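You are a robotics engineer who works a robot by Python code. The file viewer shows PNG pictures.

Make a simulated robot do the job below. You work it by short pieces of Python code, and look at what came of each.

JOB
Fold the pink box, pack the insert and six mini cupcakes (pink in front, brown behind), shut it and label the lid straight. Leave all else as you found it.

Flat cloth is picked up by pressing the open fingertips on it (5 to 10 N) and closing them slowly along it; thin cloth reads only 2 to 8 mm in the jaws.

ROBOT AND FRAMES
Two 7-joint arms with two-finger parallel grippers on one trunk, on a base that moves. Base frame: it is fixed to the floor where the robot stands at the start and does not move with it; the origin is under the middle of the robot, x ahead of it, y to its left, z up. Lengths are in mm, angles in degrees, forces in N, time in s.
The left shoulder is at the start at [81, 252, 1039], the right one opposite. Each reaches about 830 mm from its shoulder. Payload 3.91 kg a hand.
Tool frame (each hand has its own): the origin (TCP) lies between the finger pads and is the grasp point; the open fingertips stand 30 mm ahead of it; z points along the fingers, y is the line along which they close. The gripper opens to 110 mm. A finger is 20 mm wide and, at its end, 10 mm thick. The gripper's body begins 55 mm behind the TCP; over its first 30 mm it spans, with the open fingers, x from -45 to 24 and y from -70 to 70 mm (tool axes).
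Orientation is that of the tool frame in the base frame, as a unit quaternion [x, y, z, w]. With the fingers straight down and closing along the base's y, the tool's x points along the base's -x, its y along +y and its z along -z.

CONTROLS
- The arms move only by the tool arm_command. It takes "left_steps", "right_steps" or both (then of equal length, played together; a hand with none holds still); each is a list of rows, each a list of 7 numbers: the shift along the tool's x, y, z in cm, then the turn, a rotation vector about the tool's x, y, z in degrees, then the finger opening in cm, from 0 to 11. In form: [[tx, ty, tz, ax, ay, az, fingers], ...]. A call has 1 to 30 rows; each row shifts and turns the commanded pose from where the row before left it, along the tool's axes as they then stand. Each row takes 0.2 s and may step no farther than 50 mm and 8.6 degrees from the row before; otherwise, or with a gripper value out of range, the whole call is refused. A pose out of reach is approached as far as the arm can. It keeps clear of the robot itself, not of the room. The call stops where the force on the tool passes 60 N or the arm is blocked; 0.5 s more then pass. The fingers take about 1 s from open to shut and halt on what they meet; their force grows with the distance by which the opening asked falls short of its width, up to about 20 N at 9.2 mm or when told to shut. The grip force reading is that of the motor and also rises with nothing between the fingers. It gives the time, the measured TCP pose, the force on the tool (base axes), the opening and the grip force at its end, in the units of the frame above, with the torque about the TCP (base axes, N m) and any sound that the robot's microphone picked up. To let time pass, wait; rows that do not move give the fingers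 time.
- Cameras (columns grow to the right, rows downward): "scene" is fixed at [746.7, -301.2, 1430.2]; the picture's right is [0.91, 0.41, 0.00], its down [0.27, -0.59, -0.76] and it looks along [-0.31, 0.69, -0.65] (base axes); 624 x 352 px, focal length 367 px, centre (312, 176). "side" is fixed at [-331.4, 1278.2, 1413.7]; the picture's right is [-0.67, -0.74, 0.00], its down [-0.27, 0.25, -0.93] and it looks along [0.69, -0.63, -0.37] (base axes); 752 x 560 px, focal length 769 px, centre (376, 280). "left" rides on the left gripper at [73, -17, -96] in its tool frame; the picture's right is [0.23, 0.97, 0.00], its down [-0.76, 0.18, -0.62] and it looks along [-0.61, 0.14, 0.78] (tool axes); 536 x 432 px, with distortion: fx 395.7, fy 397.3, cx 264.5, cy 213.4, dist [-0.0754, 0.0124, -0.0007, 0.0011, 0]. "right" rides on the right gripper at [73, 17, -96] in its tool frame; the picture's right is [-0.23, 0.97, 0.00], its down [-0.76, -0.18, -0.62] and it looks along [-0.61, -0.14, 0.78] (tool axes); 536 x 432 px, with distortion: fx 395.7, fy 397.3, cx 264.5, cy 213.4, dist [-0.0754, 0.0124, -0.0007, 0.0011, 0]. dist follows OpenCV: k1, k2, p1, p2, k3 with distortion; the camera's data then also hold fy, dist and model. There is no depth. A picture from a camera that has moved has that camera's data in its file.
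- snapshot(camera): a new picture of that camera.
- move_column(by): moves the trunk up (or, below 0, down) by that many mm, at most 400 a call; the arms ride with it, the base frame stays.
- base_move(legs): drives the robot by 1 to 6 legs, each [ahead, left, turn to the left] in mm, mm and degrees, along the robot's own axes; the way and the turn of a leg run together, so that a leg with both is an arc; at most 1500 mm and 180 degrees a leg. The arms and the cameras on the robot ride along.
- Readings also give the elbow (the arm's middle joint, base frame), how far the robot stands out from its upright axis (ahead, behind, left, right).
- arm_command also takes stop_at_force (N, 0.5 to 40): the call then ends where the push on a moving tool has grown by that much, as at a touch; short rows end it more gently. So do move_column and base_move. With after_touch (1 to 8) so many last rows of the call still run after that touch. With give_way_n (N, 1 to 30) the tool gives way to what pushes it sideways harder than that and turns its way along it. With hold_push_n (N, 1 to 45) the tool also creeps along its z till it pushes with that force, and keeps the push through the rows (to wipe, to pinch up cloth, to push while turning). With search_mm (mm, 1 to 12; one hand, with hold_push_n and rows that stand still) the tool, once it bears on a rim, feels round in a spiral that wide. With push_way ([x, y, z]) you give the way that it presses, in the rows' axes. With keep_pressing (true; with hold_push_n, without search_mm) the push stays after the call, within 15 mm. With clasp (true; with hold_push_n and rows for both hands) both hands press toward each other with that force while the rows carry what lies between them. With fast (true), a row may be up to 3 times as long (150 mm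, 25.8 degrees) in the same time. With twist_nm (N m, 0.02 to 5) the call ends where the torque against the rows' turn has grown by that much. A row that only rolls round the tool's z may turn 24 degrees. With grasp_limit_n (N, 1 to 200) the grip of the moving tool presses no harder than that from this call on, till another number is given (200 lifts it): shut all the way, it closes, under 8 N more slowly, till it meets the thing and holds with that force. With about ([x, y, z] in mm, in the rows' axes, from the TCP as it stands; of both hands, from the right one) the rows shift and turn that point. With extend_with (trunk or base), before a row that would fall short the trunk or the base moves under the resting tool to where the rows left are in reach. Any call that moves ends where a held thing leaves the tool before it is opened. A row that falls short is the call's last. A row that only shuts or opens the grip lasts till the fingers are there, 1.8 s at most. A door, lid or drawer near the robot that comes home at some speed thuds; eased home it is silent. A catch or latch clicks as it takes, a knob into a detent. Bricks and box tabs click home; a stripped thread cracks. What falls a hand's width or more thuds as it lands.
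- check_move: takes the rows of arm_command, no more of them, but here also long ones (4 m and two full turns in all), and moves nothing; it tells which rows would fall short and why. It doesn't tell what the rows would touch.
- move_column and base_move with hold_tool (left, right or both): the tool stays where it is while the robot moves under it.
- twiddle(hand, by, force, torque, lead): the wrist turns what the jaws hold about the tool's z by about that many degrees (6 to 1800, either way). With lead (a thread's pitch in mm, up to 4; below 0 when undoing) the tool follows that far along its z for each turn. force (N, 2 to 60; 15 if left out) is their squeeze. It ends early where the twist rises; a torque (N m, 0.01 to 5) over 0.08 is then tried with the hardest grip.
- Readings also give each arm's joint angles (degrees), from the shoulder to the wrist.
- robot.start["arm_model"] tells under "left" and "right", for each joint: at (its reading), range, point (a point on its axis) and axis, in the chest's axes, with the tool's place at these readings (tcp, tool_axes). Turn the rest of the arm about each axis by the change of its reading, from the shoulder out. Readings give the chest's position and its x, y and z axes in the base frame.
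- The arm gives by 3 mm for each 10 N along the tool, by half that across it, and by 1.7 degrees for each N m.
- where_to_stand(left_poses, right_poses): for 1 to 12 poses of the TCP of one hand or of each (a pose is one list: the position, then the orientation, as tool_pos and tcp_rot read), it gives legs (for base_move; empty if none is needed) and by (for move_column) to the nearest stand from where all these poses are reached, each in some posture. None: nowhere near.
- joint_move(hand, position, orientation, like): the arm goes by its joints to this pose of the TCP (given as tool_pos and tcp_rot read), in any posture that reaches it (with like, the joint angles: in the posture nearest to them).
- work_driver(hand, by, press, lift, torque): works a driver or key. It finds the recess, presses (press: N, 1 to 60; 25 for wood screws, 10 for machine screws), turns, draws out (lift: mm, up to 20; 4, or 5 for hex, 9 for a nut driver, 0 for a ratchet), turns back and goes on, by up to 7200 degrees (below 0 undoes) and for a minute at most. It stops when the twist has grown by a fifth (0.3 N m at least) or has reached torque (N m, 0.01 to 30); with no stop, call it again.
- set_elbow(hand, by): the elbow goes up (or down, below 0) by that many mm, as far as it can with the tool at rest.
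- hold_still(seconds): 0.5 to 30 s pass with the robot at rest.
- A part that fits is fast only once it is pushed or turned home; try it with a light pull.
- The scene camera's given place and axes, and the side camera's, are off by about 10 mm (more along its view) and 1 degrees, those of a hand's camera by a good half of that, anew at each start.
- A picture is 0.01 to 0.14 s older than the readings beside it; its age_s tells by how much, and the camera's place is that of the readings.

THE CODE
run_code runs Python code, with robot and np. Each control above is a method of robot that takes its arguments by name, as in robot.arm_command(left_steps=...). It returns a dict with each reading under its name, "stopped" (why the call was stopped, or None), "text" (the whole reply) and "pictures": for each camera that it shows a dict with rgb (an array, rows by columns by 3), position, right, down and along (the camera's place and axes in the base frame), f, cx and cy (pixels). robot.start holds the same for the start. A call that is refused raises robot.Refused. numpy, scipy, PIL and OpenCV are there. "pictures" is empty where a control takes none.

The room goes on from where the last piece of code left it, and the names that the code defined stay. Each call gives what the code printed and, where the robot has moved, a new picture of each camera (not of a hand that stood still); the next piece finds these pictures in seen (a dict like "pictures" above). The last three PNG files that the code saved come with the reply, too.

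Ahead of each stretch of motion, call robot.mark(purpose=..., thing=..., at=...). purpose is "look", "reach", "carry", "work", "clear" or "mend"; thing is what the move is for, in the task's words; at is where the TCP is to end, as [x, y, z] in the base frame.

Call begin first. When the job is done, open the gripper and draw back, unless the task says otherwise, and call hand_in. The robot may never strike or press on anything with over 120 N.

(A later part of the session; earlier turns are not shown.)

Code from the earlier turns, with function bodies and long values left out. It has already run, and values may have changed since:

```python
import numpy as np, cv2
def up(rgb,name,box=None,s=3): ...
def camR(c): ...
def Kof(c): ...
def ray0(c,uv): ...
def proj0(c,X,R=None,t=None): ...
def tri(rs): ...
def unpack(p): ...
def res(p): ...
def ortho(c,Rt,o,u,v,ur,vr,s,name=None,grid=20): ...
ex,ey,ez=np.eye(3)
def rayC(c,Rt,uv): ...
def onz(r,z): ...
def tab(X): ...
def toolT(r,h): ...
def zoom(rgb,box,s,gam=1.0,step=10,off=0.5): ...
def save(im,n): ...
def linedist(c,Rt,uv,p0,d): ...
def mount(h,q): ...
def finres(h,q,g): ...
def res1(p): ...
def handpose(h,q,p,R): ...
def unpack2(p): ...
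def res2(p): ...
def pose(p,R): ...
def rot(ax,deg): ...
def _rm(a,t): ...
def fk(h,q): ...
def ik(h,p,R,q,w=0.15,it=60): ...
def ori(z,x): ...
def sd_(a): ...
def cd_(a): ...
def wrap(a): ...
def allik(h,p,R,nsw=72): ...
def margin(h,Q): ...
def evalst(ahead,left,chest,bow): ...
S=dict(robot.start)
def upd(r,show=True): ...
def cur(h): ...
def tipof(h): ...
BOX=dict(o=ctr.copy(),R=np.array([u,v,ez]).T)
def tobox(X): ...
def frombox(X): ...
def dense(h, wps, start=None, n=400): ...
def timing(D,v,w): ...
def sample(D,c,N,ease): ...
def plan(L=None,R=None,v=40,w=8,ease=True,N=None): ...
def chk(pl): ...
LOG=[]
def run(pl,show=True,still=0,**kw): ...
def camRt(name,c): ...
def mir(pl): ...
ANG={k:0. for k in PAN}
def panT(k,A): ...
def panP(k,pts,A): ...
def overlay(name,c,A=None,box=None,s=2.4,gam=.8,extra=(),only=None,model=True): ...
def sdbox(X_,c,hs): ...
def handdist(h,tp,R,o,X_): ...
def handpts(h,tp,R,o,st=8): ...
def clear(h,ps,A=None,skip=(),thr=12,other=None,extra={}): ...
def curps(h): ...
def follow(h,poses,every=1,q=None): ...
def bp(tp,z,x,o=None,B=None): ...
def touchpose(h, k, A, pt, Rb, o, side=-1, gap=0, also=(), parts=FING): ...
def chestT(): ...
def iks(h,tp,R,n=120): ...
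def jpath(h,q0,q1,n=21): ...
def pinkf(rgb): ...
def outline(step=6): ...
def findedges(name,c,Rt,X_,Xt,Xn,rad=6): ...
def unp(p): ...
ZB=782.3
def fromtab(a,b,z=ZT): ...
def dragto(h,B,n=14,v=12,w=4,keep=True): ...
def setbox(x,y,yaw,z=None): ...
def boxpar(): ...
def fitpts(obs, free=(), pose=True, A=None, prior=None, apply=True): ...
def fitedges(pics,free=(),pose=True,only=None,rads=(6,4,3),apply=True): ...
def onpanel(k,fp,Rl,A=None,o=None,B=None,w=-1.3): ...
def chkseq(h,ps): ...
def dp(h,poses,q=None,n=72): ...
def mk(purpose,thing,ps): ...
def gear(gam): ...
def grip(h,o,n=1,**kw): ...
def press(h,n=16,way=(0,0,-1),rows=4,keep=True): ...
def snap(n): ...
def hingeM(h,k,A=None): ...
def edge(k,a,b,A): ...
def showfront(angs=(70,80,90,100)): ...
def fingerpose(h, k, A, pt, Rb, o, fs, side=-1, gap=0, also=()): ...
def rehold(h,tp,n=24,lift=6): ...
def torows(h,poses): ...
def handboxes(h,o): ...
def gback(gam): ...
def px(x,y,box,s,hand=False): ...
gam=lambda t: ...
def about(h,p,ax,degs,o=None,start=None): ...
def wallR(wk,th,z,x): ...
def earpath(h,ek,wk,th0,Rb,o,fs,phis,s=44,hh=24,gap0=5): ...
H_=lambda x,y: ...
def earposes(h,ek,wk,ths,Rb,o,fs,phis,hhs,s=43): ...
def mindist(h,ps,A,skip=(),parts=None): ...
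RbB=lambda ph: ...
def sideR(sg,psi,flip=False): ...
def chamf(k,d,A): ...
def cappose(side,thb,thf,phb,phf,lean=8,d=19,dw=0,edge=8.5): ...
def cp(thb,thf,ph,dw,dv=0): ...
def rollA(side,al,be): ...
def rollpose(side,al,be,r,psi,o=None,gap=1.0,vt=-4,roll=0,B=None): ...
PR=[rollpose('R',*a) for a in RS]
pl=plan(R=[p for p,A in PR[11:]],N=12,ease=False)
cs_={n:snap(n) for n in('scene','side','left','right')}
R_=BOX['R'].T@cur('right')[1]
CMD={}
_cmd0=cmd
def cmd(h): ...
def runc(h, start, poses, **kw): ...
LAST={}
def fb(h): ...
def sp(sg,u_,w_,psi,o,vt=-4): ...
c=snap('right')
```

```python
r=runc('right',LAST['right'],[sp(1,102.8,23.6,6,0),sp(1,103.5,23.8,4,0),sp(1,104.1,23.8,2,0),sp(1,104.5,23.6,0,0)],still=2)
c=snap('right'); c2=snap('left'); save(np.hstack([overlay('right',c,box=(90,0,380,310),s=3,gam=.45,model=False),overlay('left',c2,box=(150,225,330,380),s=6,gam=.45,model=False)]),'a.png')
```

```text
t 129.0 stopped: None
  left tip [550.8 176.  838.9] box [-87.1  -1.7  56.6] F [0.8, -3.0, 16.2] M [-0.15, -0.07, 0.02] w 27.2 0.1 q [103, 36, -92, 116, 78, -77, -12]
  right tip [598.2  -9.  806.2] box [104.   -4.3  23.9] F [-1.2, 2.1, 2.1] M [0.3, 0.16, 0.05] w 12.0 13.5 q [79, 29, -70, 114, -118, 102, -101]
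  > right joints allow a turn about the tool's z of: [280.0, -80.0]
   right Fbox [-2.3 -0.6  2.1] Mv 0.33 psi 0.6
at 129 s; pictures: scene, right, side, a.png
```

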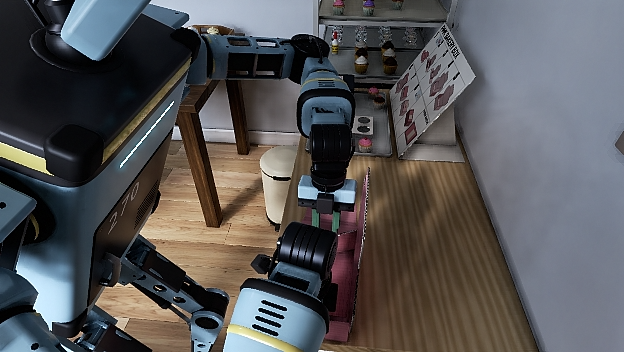

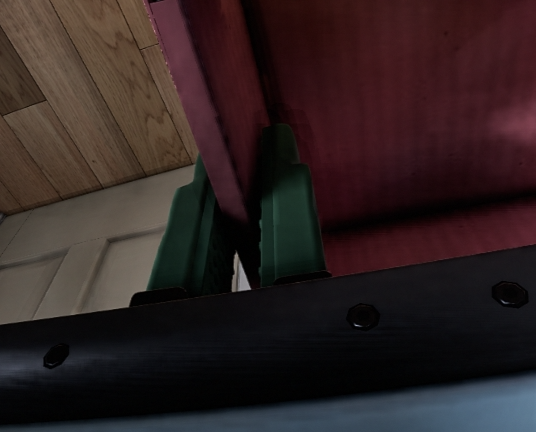

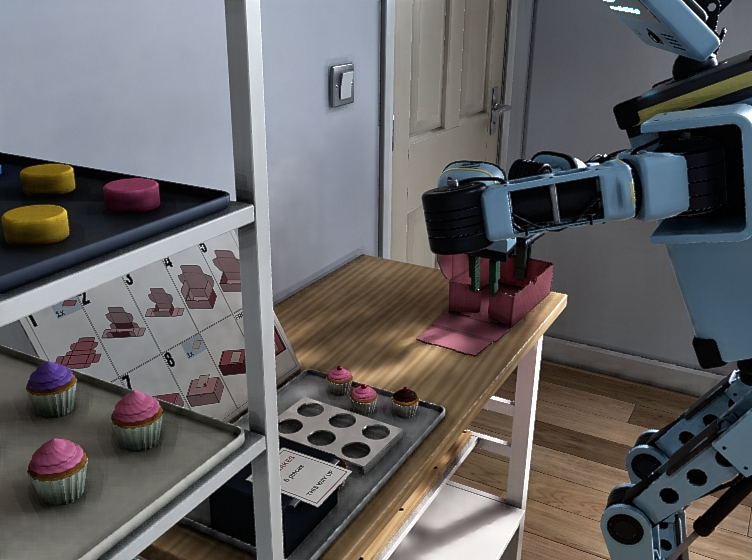

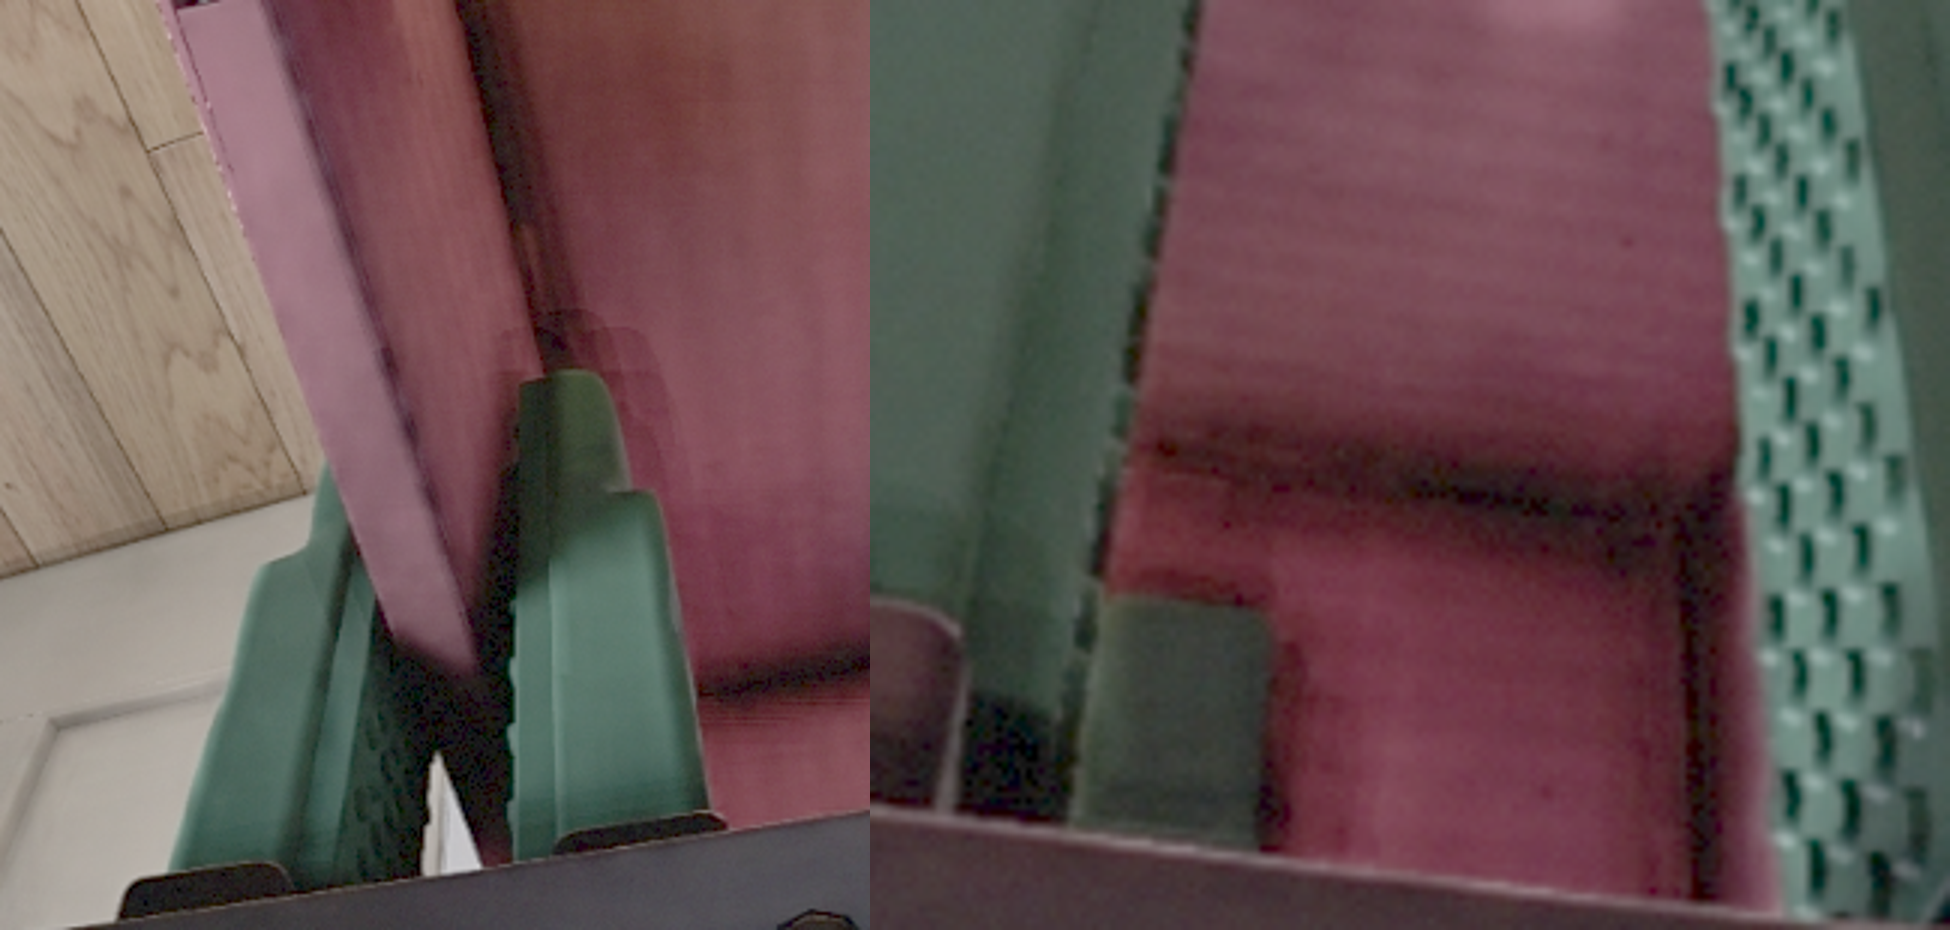

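```python
Rt=camRt('right',c)
def bw(x,y,w_,box=(90,0),s=3,c=c,Rt=Rt): return tobox(onz(rayC(c,Rt,px(x,y,box,s,True)),ZB+w_)).round(1)
print('foot',bw(458,0,2.5),bw(490,130,2.5),bw(510,235,2.5),bw(540,365,2.5))
print('top outer',bw(180,10,70),bw(395,630,70),' top inner',bw(262,0,70),bw(475,670,70))
print('back wall foot',bw(710,690,0),bw(860,660,0))
ANG.update(outR=90,topR=80,inR=95)
save(np.hstack([zoom(c['rgb'],(130,0,330,200),4.5,gam=.4,step=50),overlay('right',c,box=(130,0,330,200),s=4.5,gam=.4)]),'a.png')
for r_ in LOG[-2:]: print([l for l in r_['text'].split('\n') if 'sound' in l or 'click' in l])
```

```text
foot [ 95.5 -50.8   2.5] [ 95.4 -35.8   2.5] [ 96.  -22.5   2.5] [96.2 -4.   2.5]
top outer [107.7 -65.1  70. ] [108.7 -13.8  70. ]  top inner [102.4 -64.4  70. ] [103.   -7.7  70. ]
back wall foot [81.1 62.2  0. ] [55.5 61.7  0. ]
[]
[]
at 129 s; pictures: a.png
```

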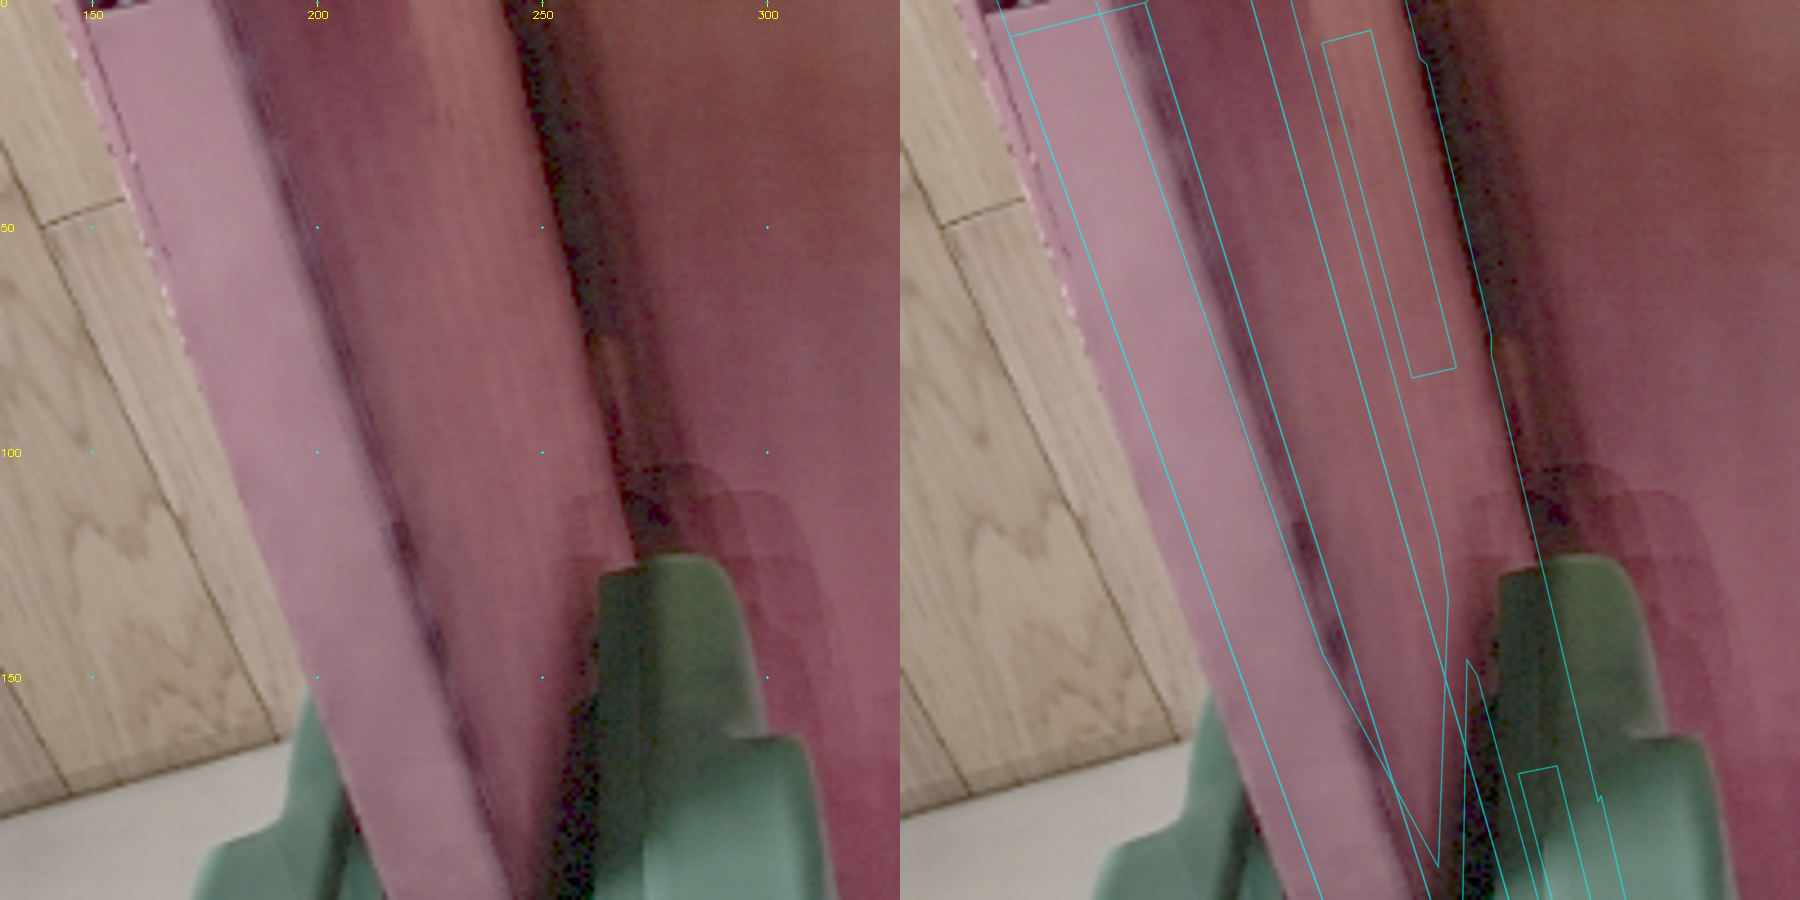

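```python
r=runc('right',LAST['right'],[sp(1,104.5,24.2,1.5,3.2),sp(1,104.4,24.5,3,3.2),sp(1,104.4,24.5,4,3.2),sp(1,104.7,24.5,3,0),sp(1,105,24.3,1.5,0),sp(1,105.2,24,0,0)],still=2)
c=snap('right'); Rt=camRt('right',c)
save(np.hstack([zoom(c['rgb'],(130,0,330,200),4.5,gam=.4,step=50),overlay('right',c,box=(130,0,330,200),s=4.5,gam=.4)]),'a.png')
```

```text
t 130.8 stopped: None
  left tip [550.8 176.1 838.9] box [-87.2  -1.7  56.6] F [0.1, -4.1, 17.7] M [-0.17, -0.07, -0.02] w 27.2 0.1 q [103, 36, -92, 116, 78, -77, -12]
  right tip [600.4  -9.4 807. ] box [104.8  -2.3  24.7] F [-2.1, 2.2, 1.6] M [-0.15, 0.11, -0.04] w 8.9 19.3 q [79, 29, -71, 114, -119, 102, -100]
  > right joints allow a turn about the tool's z of: [280.0, -80.0]
   right Fbox [-2.7 -1.5  1.6] Mv -0.12 psi 0.1
at 131 s; pictures: scene, side, a.png
```

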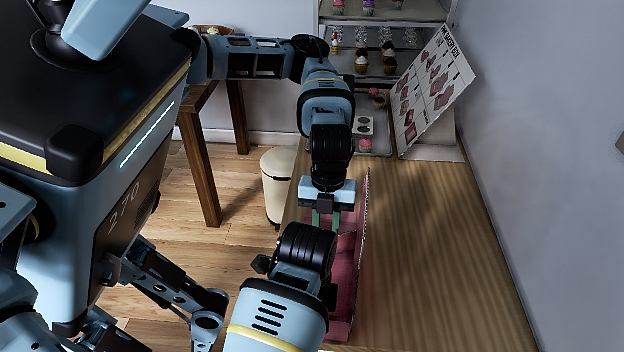

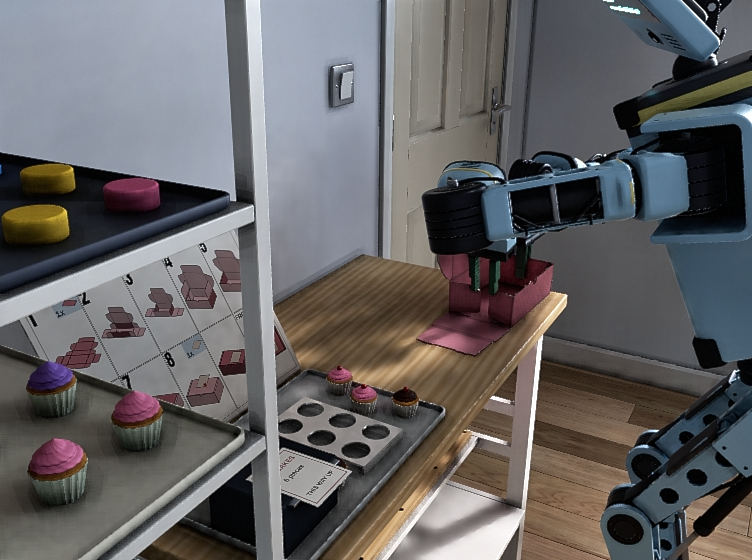

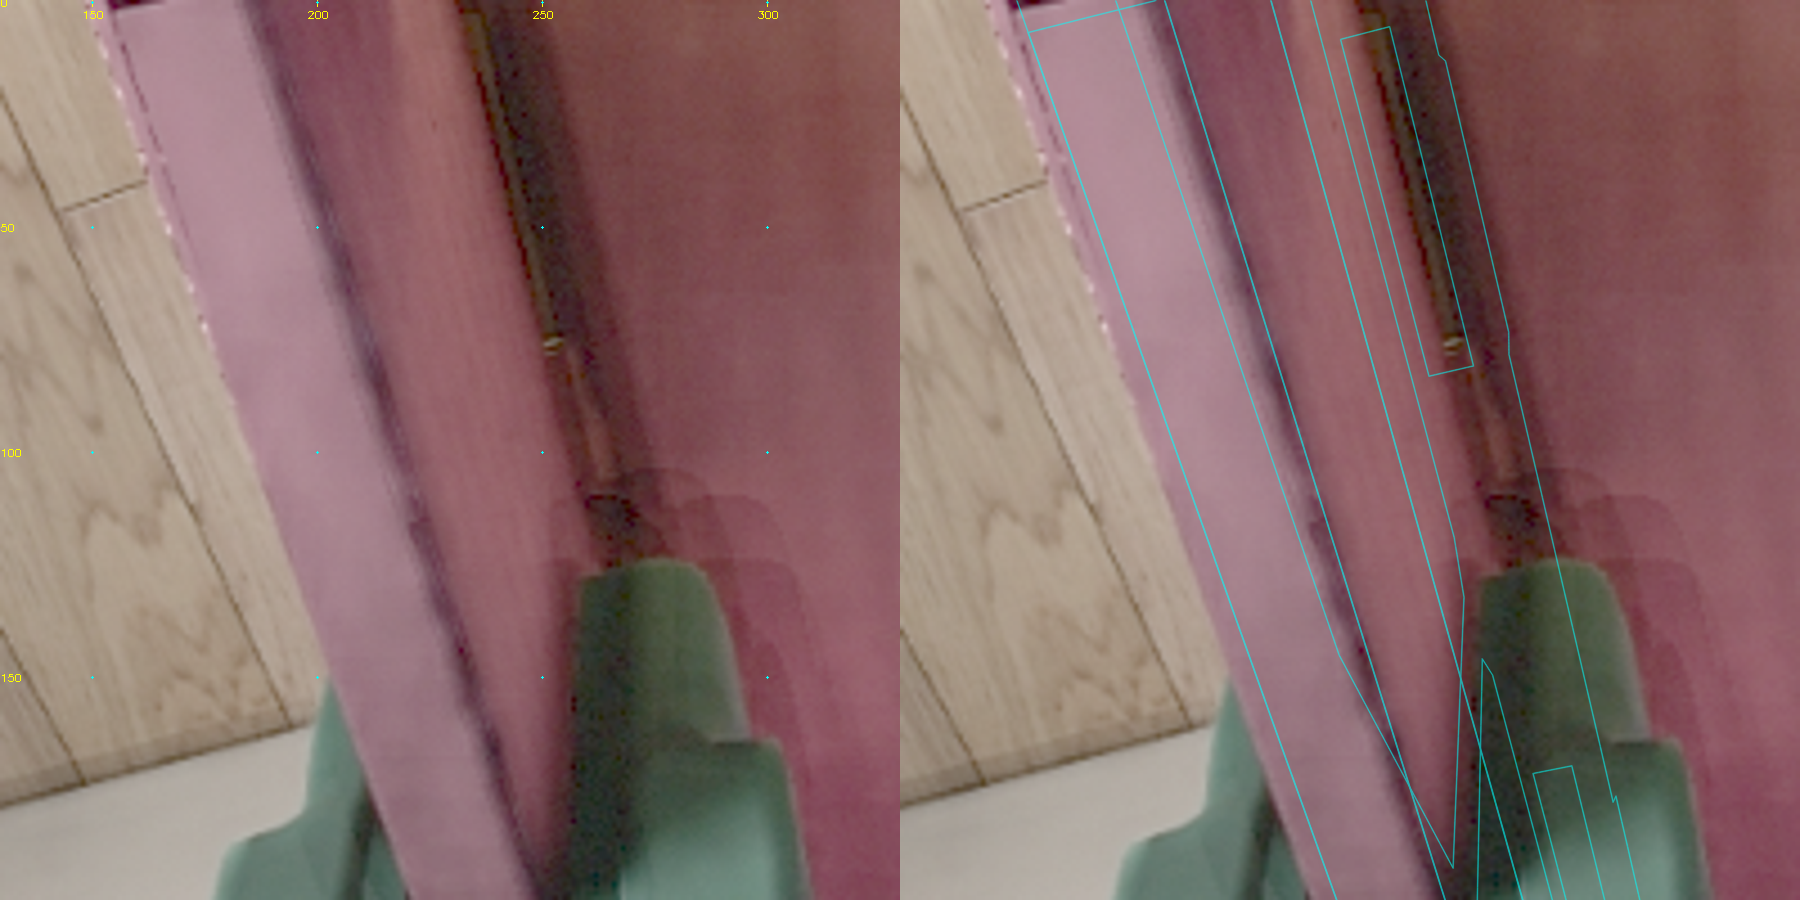

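```python
r=runc('right',LAST['right'],[sp(1,105,24-2.5*i,0,0) for i in range(1,7)],still=1)
c=snap('right'); Rt=camRt('right',c)
save(np.hstack([zoom(c['rgb'],(130,0,330,200),4.5,gam=.4,step=50),overlay('right',c,box=(130,0,330,200),s=4.5,gam=.4)]),'a.png')
```

```text
t 132.4 stopped: None
  left tip [550.7 176.  839. ] box [-87.1  -1.8  56.7] F [2.6, -2.8, 16.7] M [-0.22, -0.1, -0.01] w 27.3 0.1 q [103, 36, -92, 116, 78, -77, -12]
  right tip [599.9 -10.3 802. ] box [105.7  -3.   19.7] F [-1.0, -1.6, 23.6] M [-0.05, -0.03, 0.0] w 9.3 19.9 q [79, 29, -71, 114, -120, 101, -101]
  > right joints allow a turn about the tool's z of: [280.0, -80.0]
  > heard: click, click
   right Fbox [ 1.3 -1.4 23.6] Mv -0.06 psi 0.1
at 132 s; pictures: scene, right, side, a.png
```

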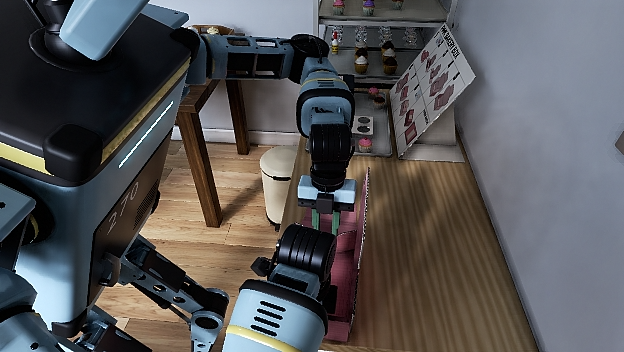

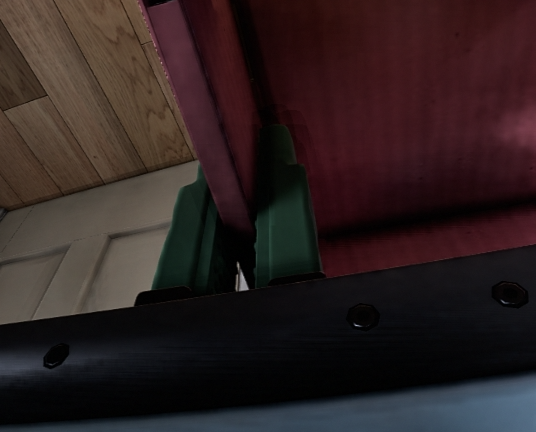

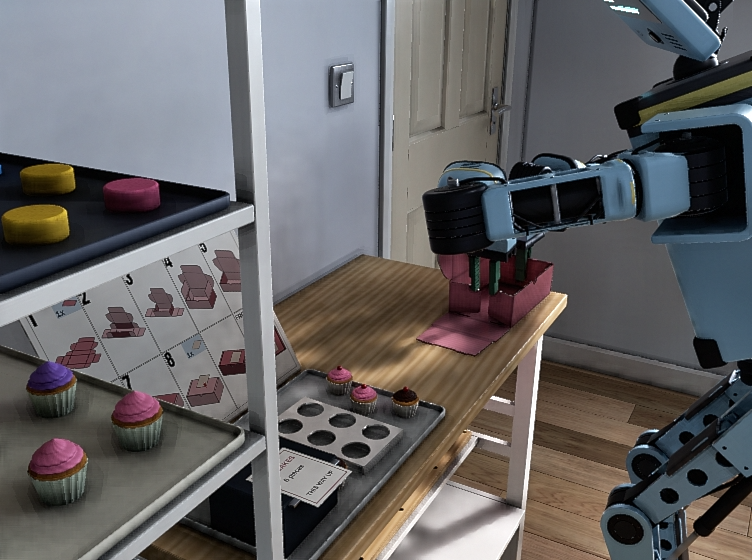

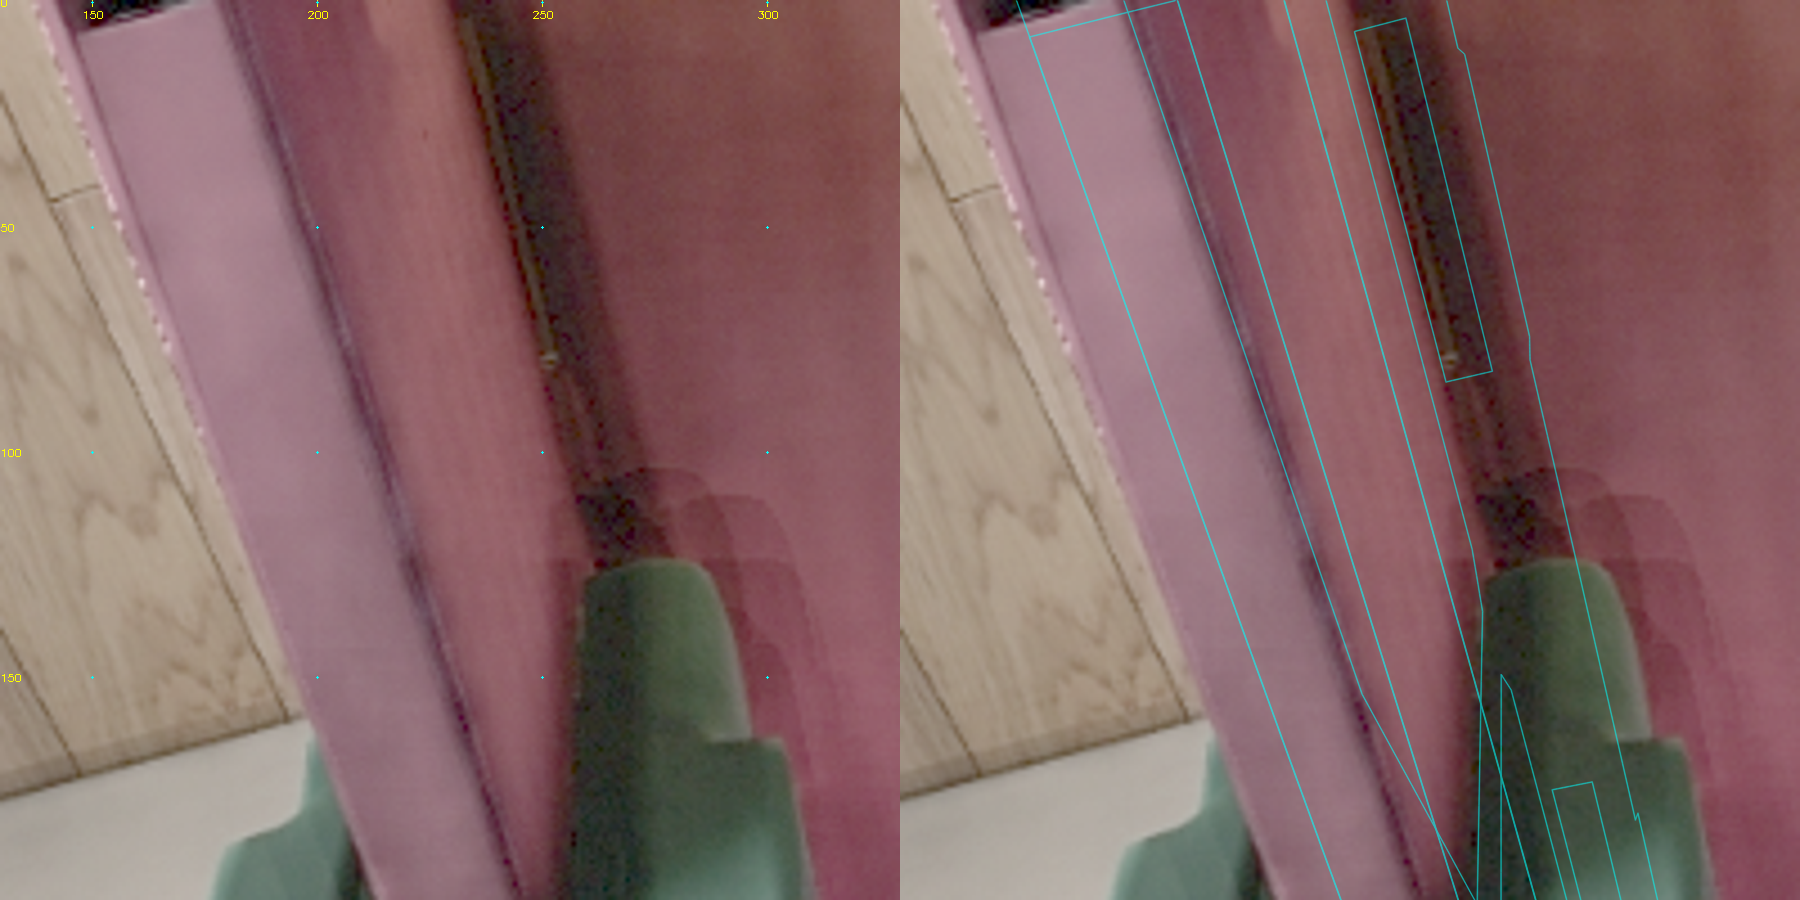

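```python
ANG.update(outR=90,topR=90,inR=90,feR=90,beR=90,feL=88,beL=88,front=89,back=89,lid=-2)
B0=dict(o=BOX['o'].copy(),R=BOX['R'].copy())
def Btilt(t):
    pv=np.array([108.75,0,-2.5]); Q=rot(ey,t); return dict(o=B0['o']+B0['R']@(pv-Q@pv),R=B0['R']@Q)
def Rt_(t,w_=20.5):
    B=Btilt(t); return (B['o']+B['R']@np.array([105.3,-4,w_]),B['R']@sideR(1,0),0)
def Lw(tp,yaw,psi,o): return bp(tp,(sd_(psi),0,-cd_(psi)),(-cd_(yaw),-sd_(yaw),0),o)
wL=[Lw((-90,-2,78),0,8,27),Lw((-128,-14,98),14,14,18),Lw((-200,-14,92),50,28,8),Lw((-262,-8,64),82,40,4),Lw((-272,-4,18),90,44,4)]
plL=plan(L=wL,v=38,w=8); N=len(plL['left']); print(N)
tl=np.interp(np.arange(N),[0,2,N-4,N-1],[0,0,9,9]); 
seqR=[Rt_(t,w_) for t,w_ in zip(tl,np.interp(np.arange(N),[0,1,N],[15,19,19]))]
for p,t in zip(plL['left'],tl):
    BOX.update(Btilt(t)); cl=clear('left',p,thr=14); BOX.update(B0); print(tobox(p[0]).round(0),round(t,1),cl)
chk(plL)
RS2=[(48,48,38,44,6),(60,61,39,44,14),(72,74,39,44,24),(83,87,39,44,34),(90,100,39,44,44),(90,115,40,43,54),(90,130,41,41,60),(90,145,42,38,62),(90,160,44,33,62),(90,172,46,28,60.5),(90,185,48,24,None)]
PL=[rollpose('L',*a) for a in RS2]
Q=dp('left',plL['left']+[Lw((-235,-4,11),90,44,4),Lw((-213,-4,40),90,44,4)]+[p for p,A in PL]); print(Q.round(0)[::2],margin('left',Q).round(0))
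```

```text
15
[-89.  -2.  74.] 0.0 ['body/lid 14', 'tip-/feL 12', 'tip+/beL 14', 'body/flL 14']
[-103.   -7.   90.] 0.0 []
[-125.  -13.   98.] 0.0 []
[-140.  -15.   98.] 1.0 []
[-153.  -16.   97.] 2.0 []
[-166.  -16.   96.] 3.0 []
[-178.  -15.   95.] 4.0 []
[-190.  -15.   93.] 5.0 []
[-204.  -14.   91.] 6.0 []
[-219.  -13.   88.] 7.0 []
[-236.  -12.   82.] 8.0 []
[-250.  -10.   75.] 9.0 []
[-261.   -8.   65.] 9.0 []
[-270.   -5.   35.] 9.0 []
[-272.   -4.   18.] 9.0 ['tip+/table 13']
check: every row is in reach
[[105.  36. -92. 117.  81. -79. -12.]
 [100.  46. -83. 122.  83. -79.  -5.]
 [ 90.  53. -71. 123.  85. -80.   1.]
 [ 82.  58. -64. 122.  88. -77.   6.]
 [ 81.  65. -65. 120.  94. -70.  11.]
 [ 81.  70. -68. 115. 104. -65.  12.]
 [ 79.  73. -71. 109. 113. -60.  13.]
 [ 74.  70. -72. 101. 119. -57.   7.]
 [ 73.  67. -68. 108. 111. -56.  21.]
 [ 78.  65. -66. 115. 108. -58.  33.]
 [ 79.  60. -65. 118. 102. -58.  42.]
 [ 78.  56. -65. 118.  97. -59.  47.]
 [ 77.  51. -64. 118.  88. -64.  54.]
 [ 78.  44. -64. 118.  78. -75.  63.]] [27. 25. 22. 21. 21. 22. 22. 23. 24. 26. 29. 32. 35. 40. 43. 40. 36. 31. 29. 28. 26. 26. 26. 26. 26. 25. 26. 26.]
at 132 s; pictures: scene, side
```

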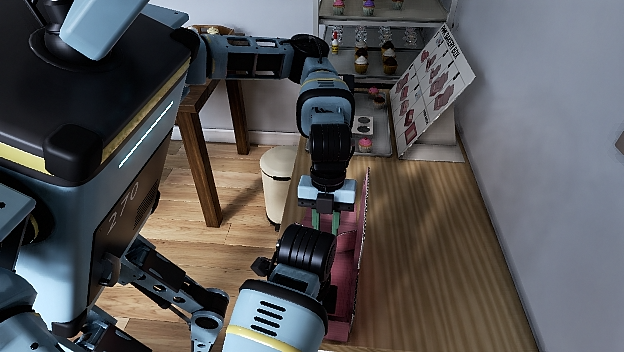

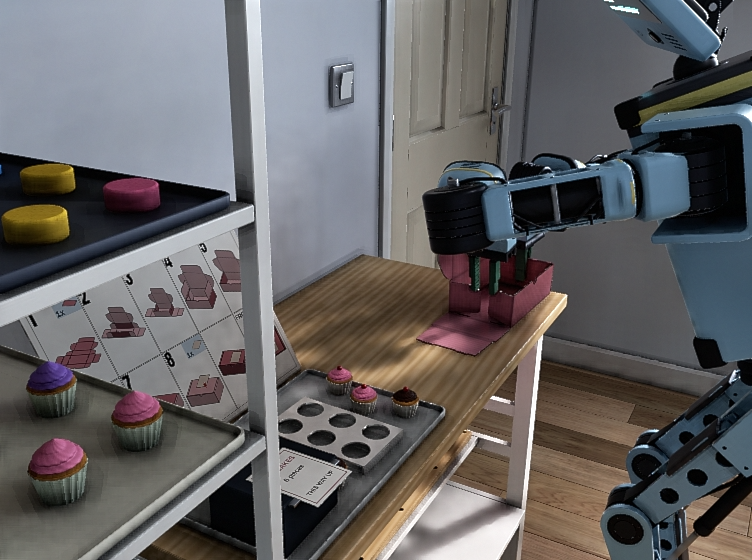

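```python
wL[-1]=Lw((-272,-4,21),90,44,4); wL[0]=Lw((-90,-2,81),0,8,27)
plL=plan(L=wL,N=15)
mk('reach','left side wall of the pink box',wL[-1])
CMD['right']=LAST['right']
try: r=run({'left':plL['left'],'right':seqR})
finally: CMD.clear()
LAST['right']=seqR[-1]; fb('right')
cs_={n:snap(n) for n in('scene','side','left','right')}
BOX.update(Btilt(9))
save(np.hstack([overlay('left',cs_['left'],s=1.7),overlay('right',cs_['right'],s=1.7)]),'a.png')
save(overlay('scene',cs_['scene'],box=(220,130,500,352),s=4.5),'b.png')
save(overlay('side',cs_['side'],box=(360,170,600,380),s=5),'c.png')
BOX.update(B0)
```

```text
t 136.6 stopped: None
  left tip [501.8 357.2 801.3] box [-274.8   -1.6   19. ] F [-0.7, -0.3, 0.2] M [0.04, -0.02, 0.02] w 4.7 0.1 q [85, 72, -85, 101, 122, -55, 6]
  right tip [599.1 -14.1 802. ] box [109.1  -4.8  19.7] F [0.5, -0.2, -0.8] M [-0.08, -0.03, 0.02] w 9.1 19.7 q [76, 35, -67, 117, -118, 93, -104]
  > left joints allow a turn about the tool's z of: [180.0, -170.0]
  > right joints allow a turn about the tool's z of: [290.0, -70.0]
   right Fbox [ 0.3  0.4 -0.8] Mv -0.09 psi 8.8
at 137 s; pictures: scene, right, left, side, a.png, b.png, c.png
```

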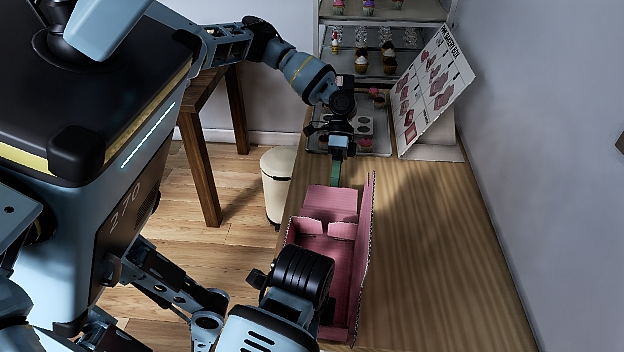

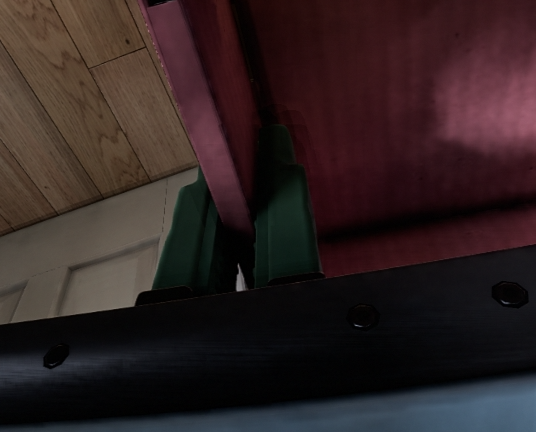

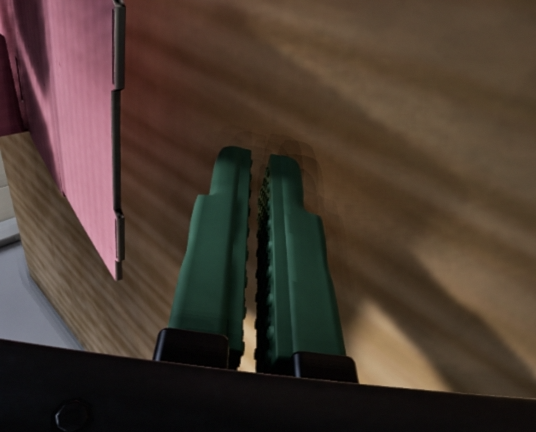

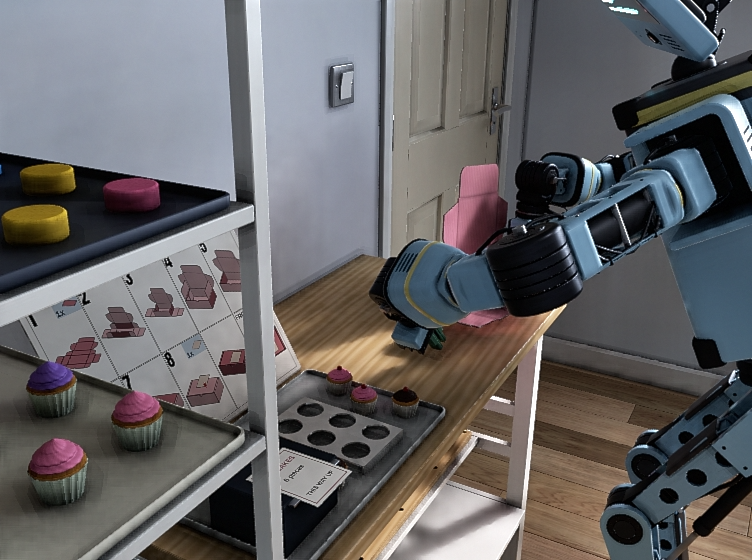

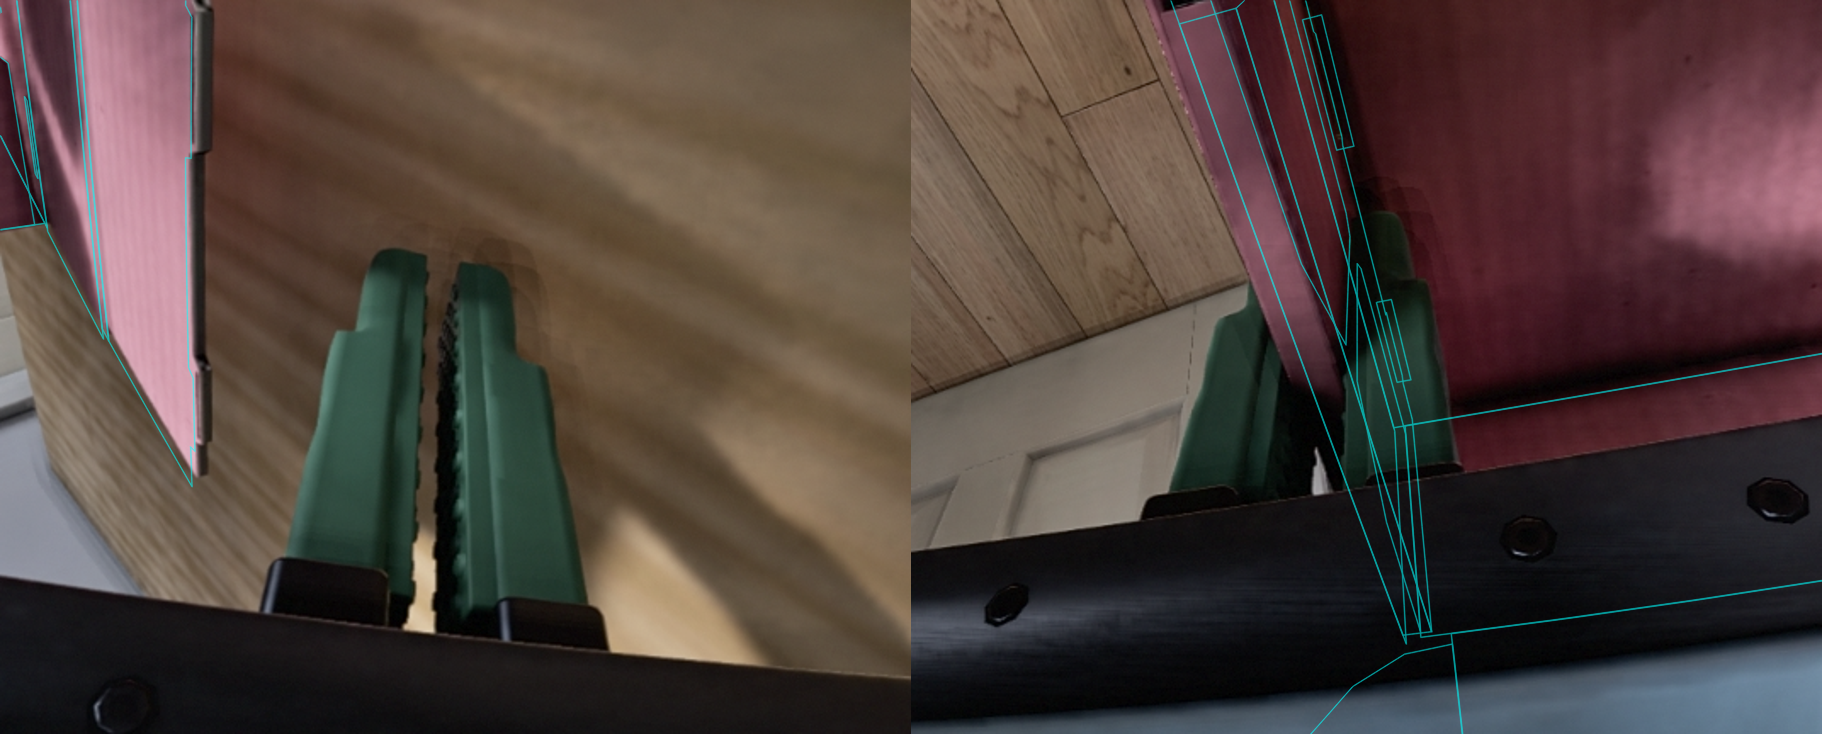

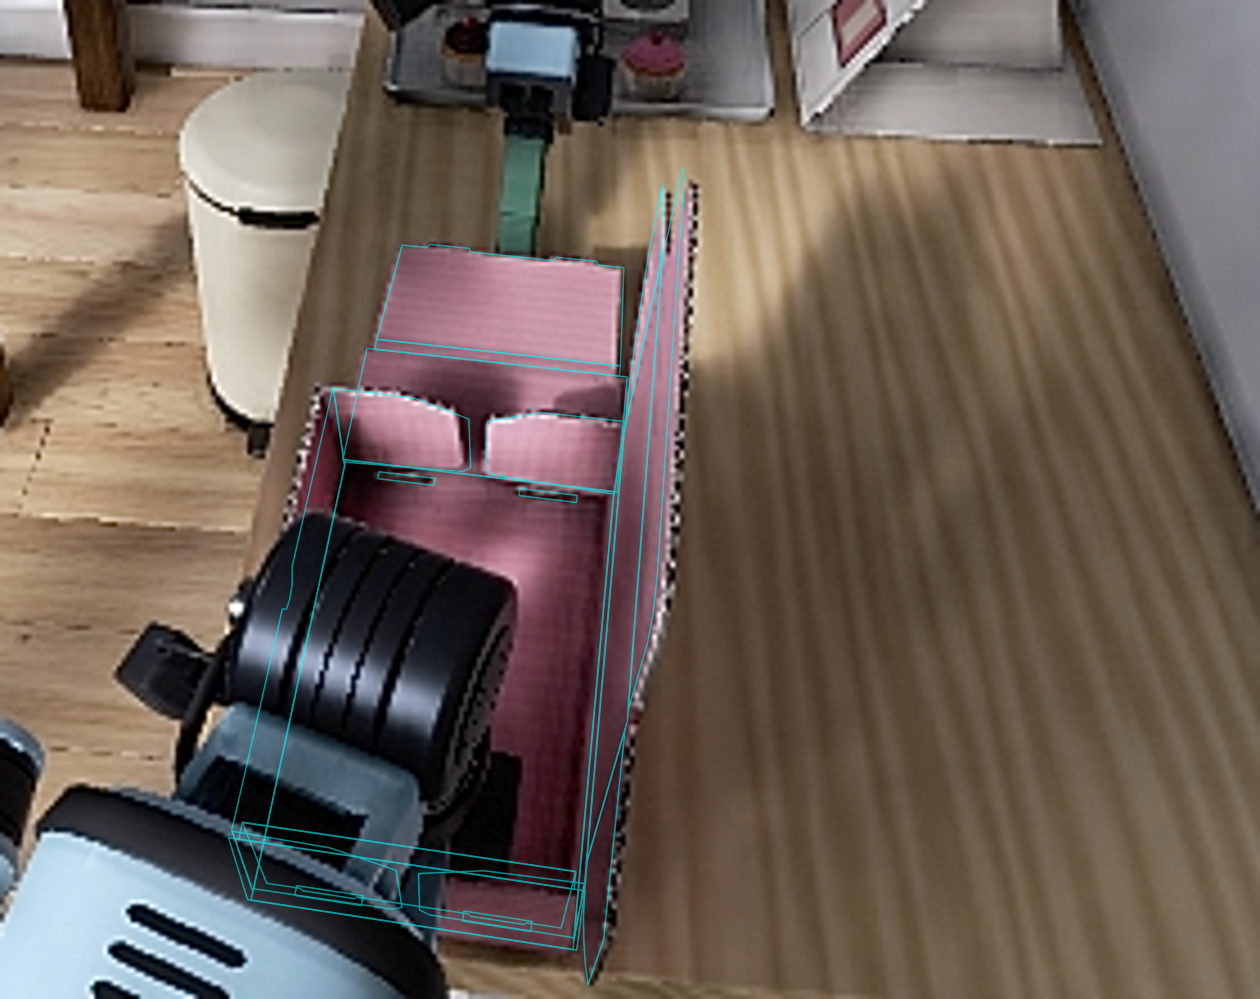

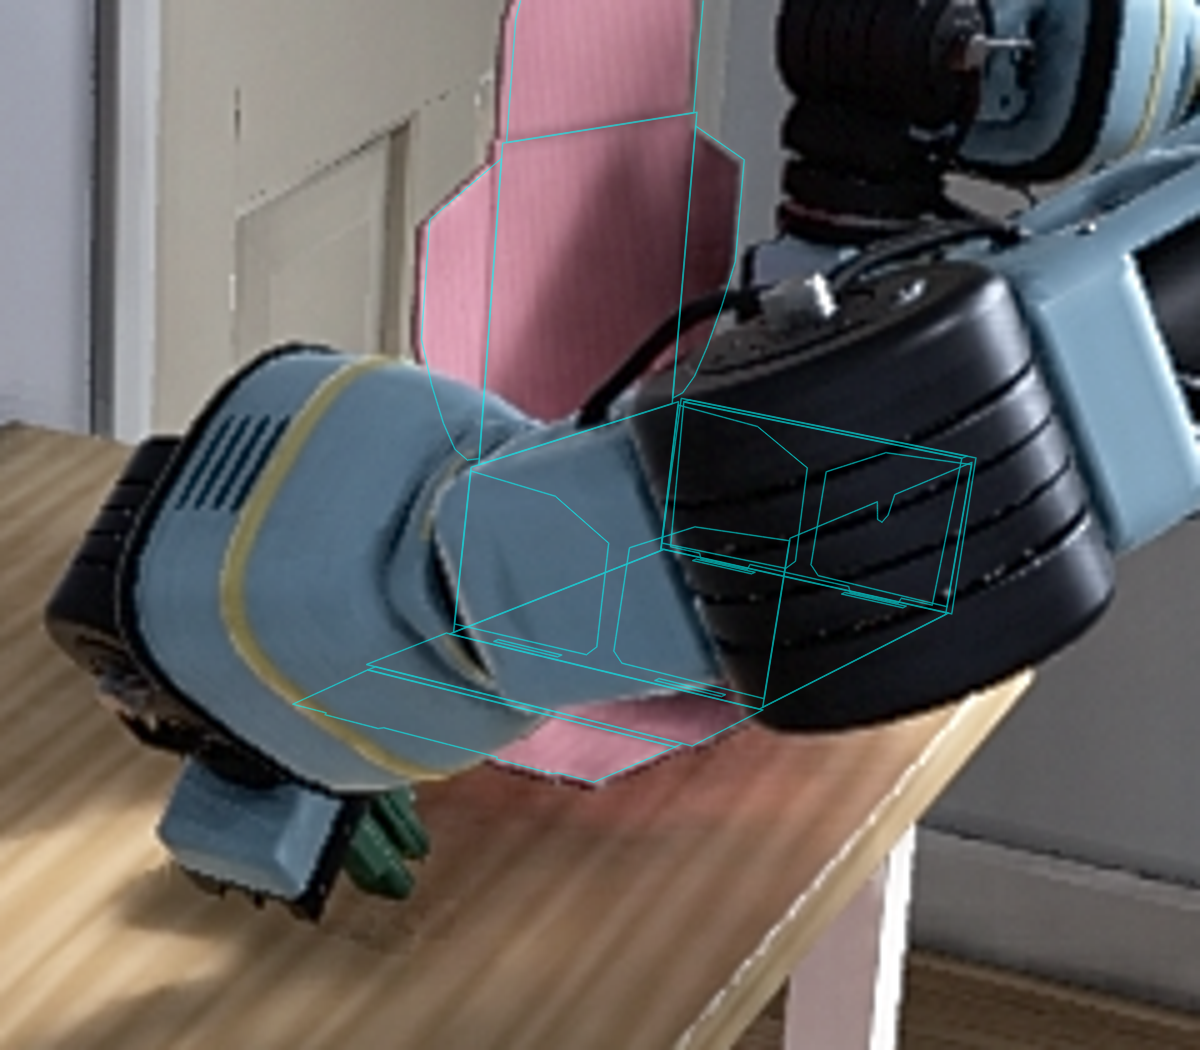

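```python
ANG.update(front=86,back=88)
wL=[Lw((-243,-4,18),90,44,4),Lw((-227,-4,27),90,44,4),Lw((-213,-4,45),90,44,4)]+[p for p,A in PL]
plL=plan(L=wL,v=17,w=5); N=len(plL['left']); print(N)
us=np.array([tobox(p[0]) for p in plL['left']]); i0=int(np.argmax(us[:,0]>-238)); i1=int(np.argmax(us[:,0]>-180))
tl=np.interp(np.arange(N),[0,i0,i1,N],[9,9,0,0]); ws=np.interp(np.arange(N),[0,i1,i1+2,N],[19,19,16.5,16.5])
seqR=[Rt_(t,w_) for t,w_ in zip(tl,ws)]
for a,t,p in zip(us,tl,plL['left']): print(a.round(0),round(p[2]),round(t,1),end=' | ')
mk('work','left side wall of the pink box',wL[-1])
CMD['right']=LAST['right']
try: r=run({'left':plL['left'],'right':seqR})
finally: CMD.clear()
LAST['right']=seqR[-1]; LAST['left']=wL[-1]; fb('right'); fb('left')
ANG.update({k:PL[-1][1][k] for k in('outL','topL','inL')}); ANG.update(feL=90,beL=90)
cs_={n:snap(n) for n in('scene','side','left','right')}
save(np.hstack([overlay('left',cs_['left'],s=1.7,gam=.6),overlay('right',cs_['right'],s=1.7,gam=.6)]),'a.png')
save(overlay('scene',cs_['scene'],box=(220,130,500,352),s=4.5),'b.png')
save(overlay('side',cs_['side'],box=(380,170,600,370),s=5),'c.png')
```

```text
17
[-266.   -2.   18.] 4 9.0 | [-250.   -4.   18.] 4 9.0 | [-234.   -4.   22.] 4 9.0 | [-221.   -4.   33.] 4 7.5 | [-212.   -4.   47.] 4 6.0 | [-203.   -4.   61.] 5 4.5 | [-194.   -4.   75.] 7 3.0 | [-182.   -4.   87.] 13 1.5 | [-167.   -4.   96.] 20 0.0 | [-151.   -4.  100.] 28 0.0 | [-134.   -4.  101.] 37 0.0 | [-118.   -4.   98.] 50 0.0 | [-104.   -4.   89.] 60 0.0 | [-93.  -4.  79.] 62 0.0 | [-88.  -4.  73.] 62 0.0 | [-84.  -4.  66.] 61 0.0 | [-83.  -4.  59.] 62 0.0 | t 140.4 stopped: None
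  left tip [547.5 171.7 845.1] box [-83.7  -6.   62.8] F [0.1, -0.2, 2.1] M [-0.08, -0.05, 0.04] w 62.6 0.3 q [103, 45, -94, 119, 83, -60, 70]
  right tip [599.1 -10.3 799.8] box [105.5  -3.8  17.5] F [-1.1, -0.9, 4.3] M [0.1, -0.34, 0.13] w 9.1 19.4 q [79, 29, -72, 114, -120, 101, -100]
  > left joints allow a turn about the tool's z of: [240.0, -100.0]
  > right joints allow a turn about the tool's z of: [280.0, -80.0]
   right Fbox [ 0.6 -1.3  4.3] Mv 0.01 psi 0.1
   left Fbox [0.2 0.  2.1] Mv -0.09 psi -24.4
at 140 s; pictures: scene, right, left, side, a.png, b.png, c.png
```

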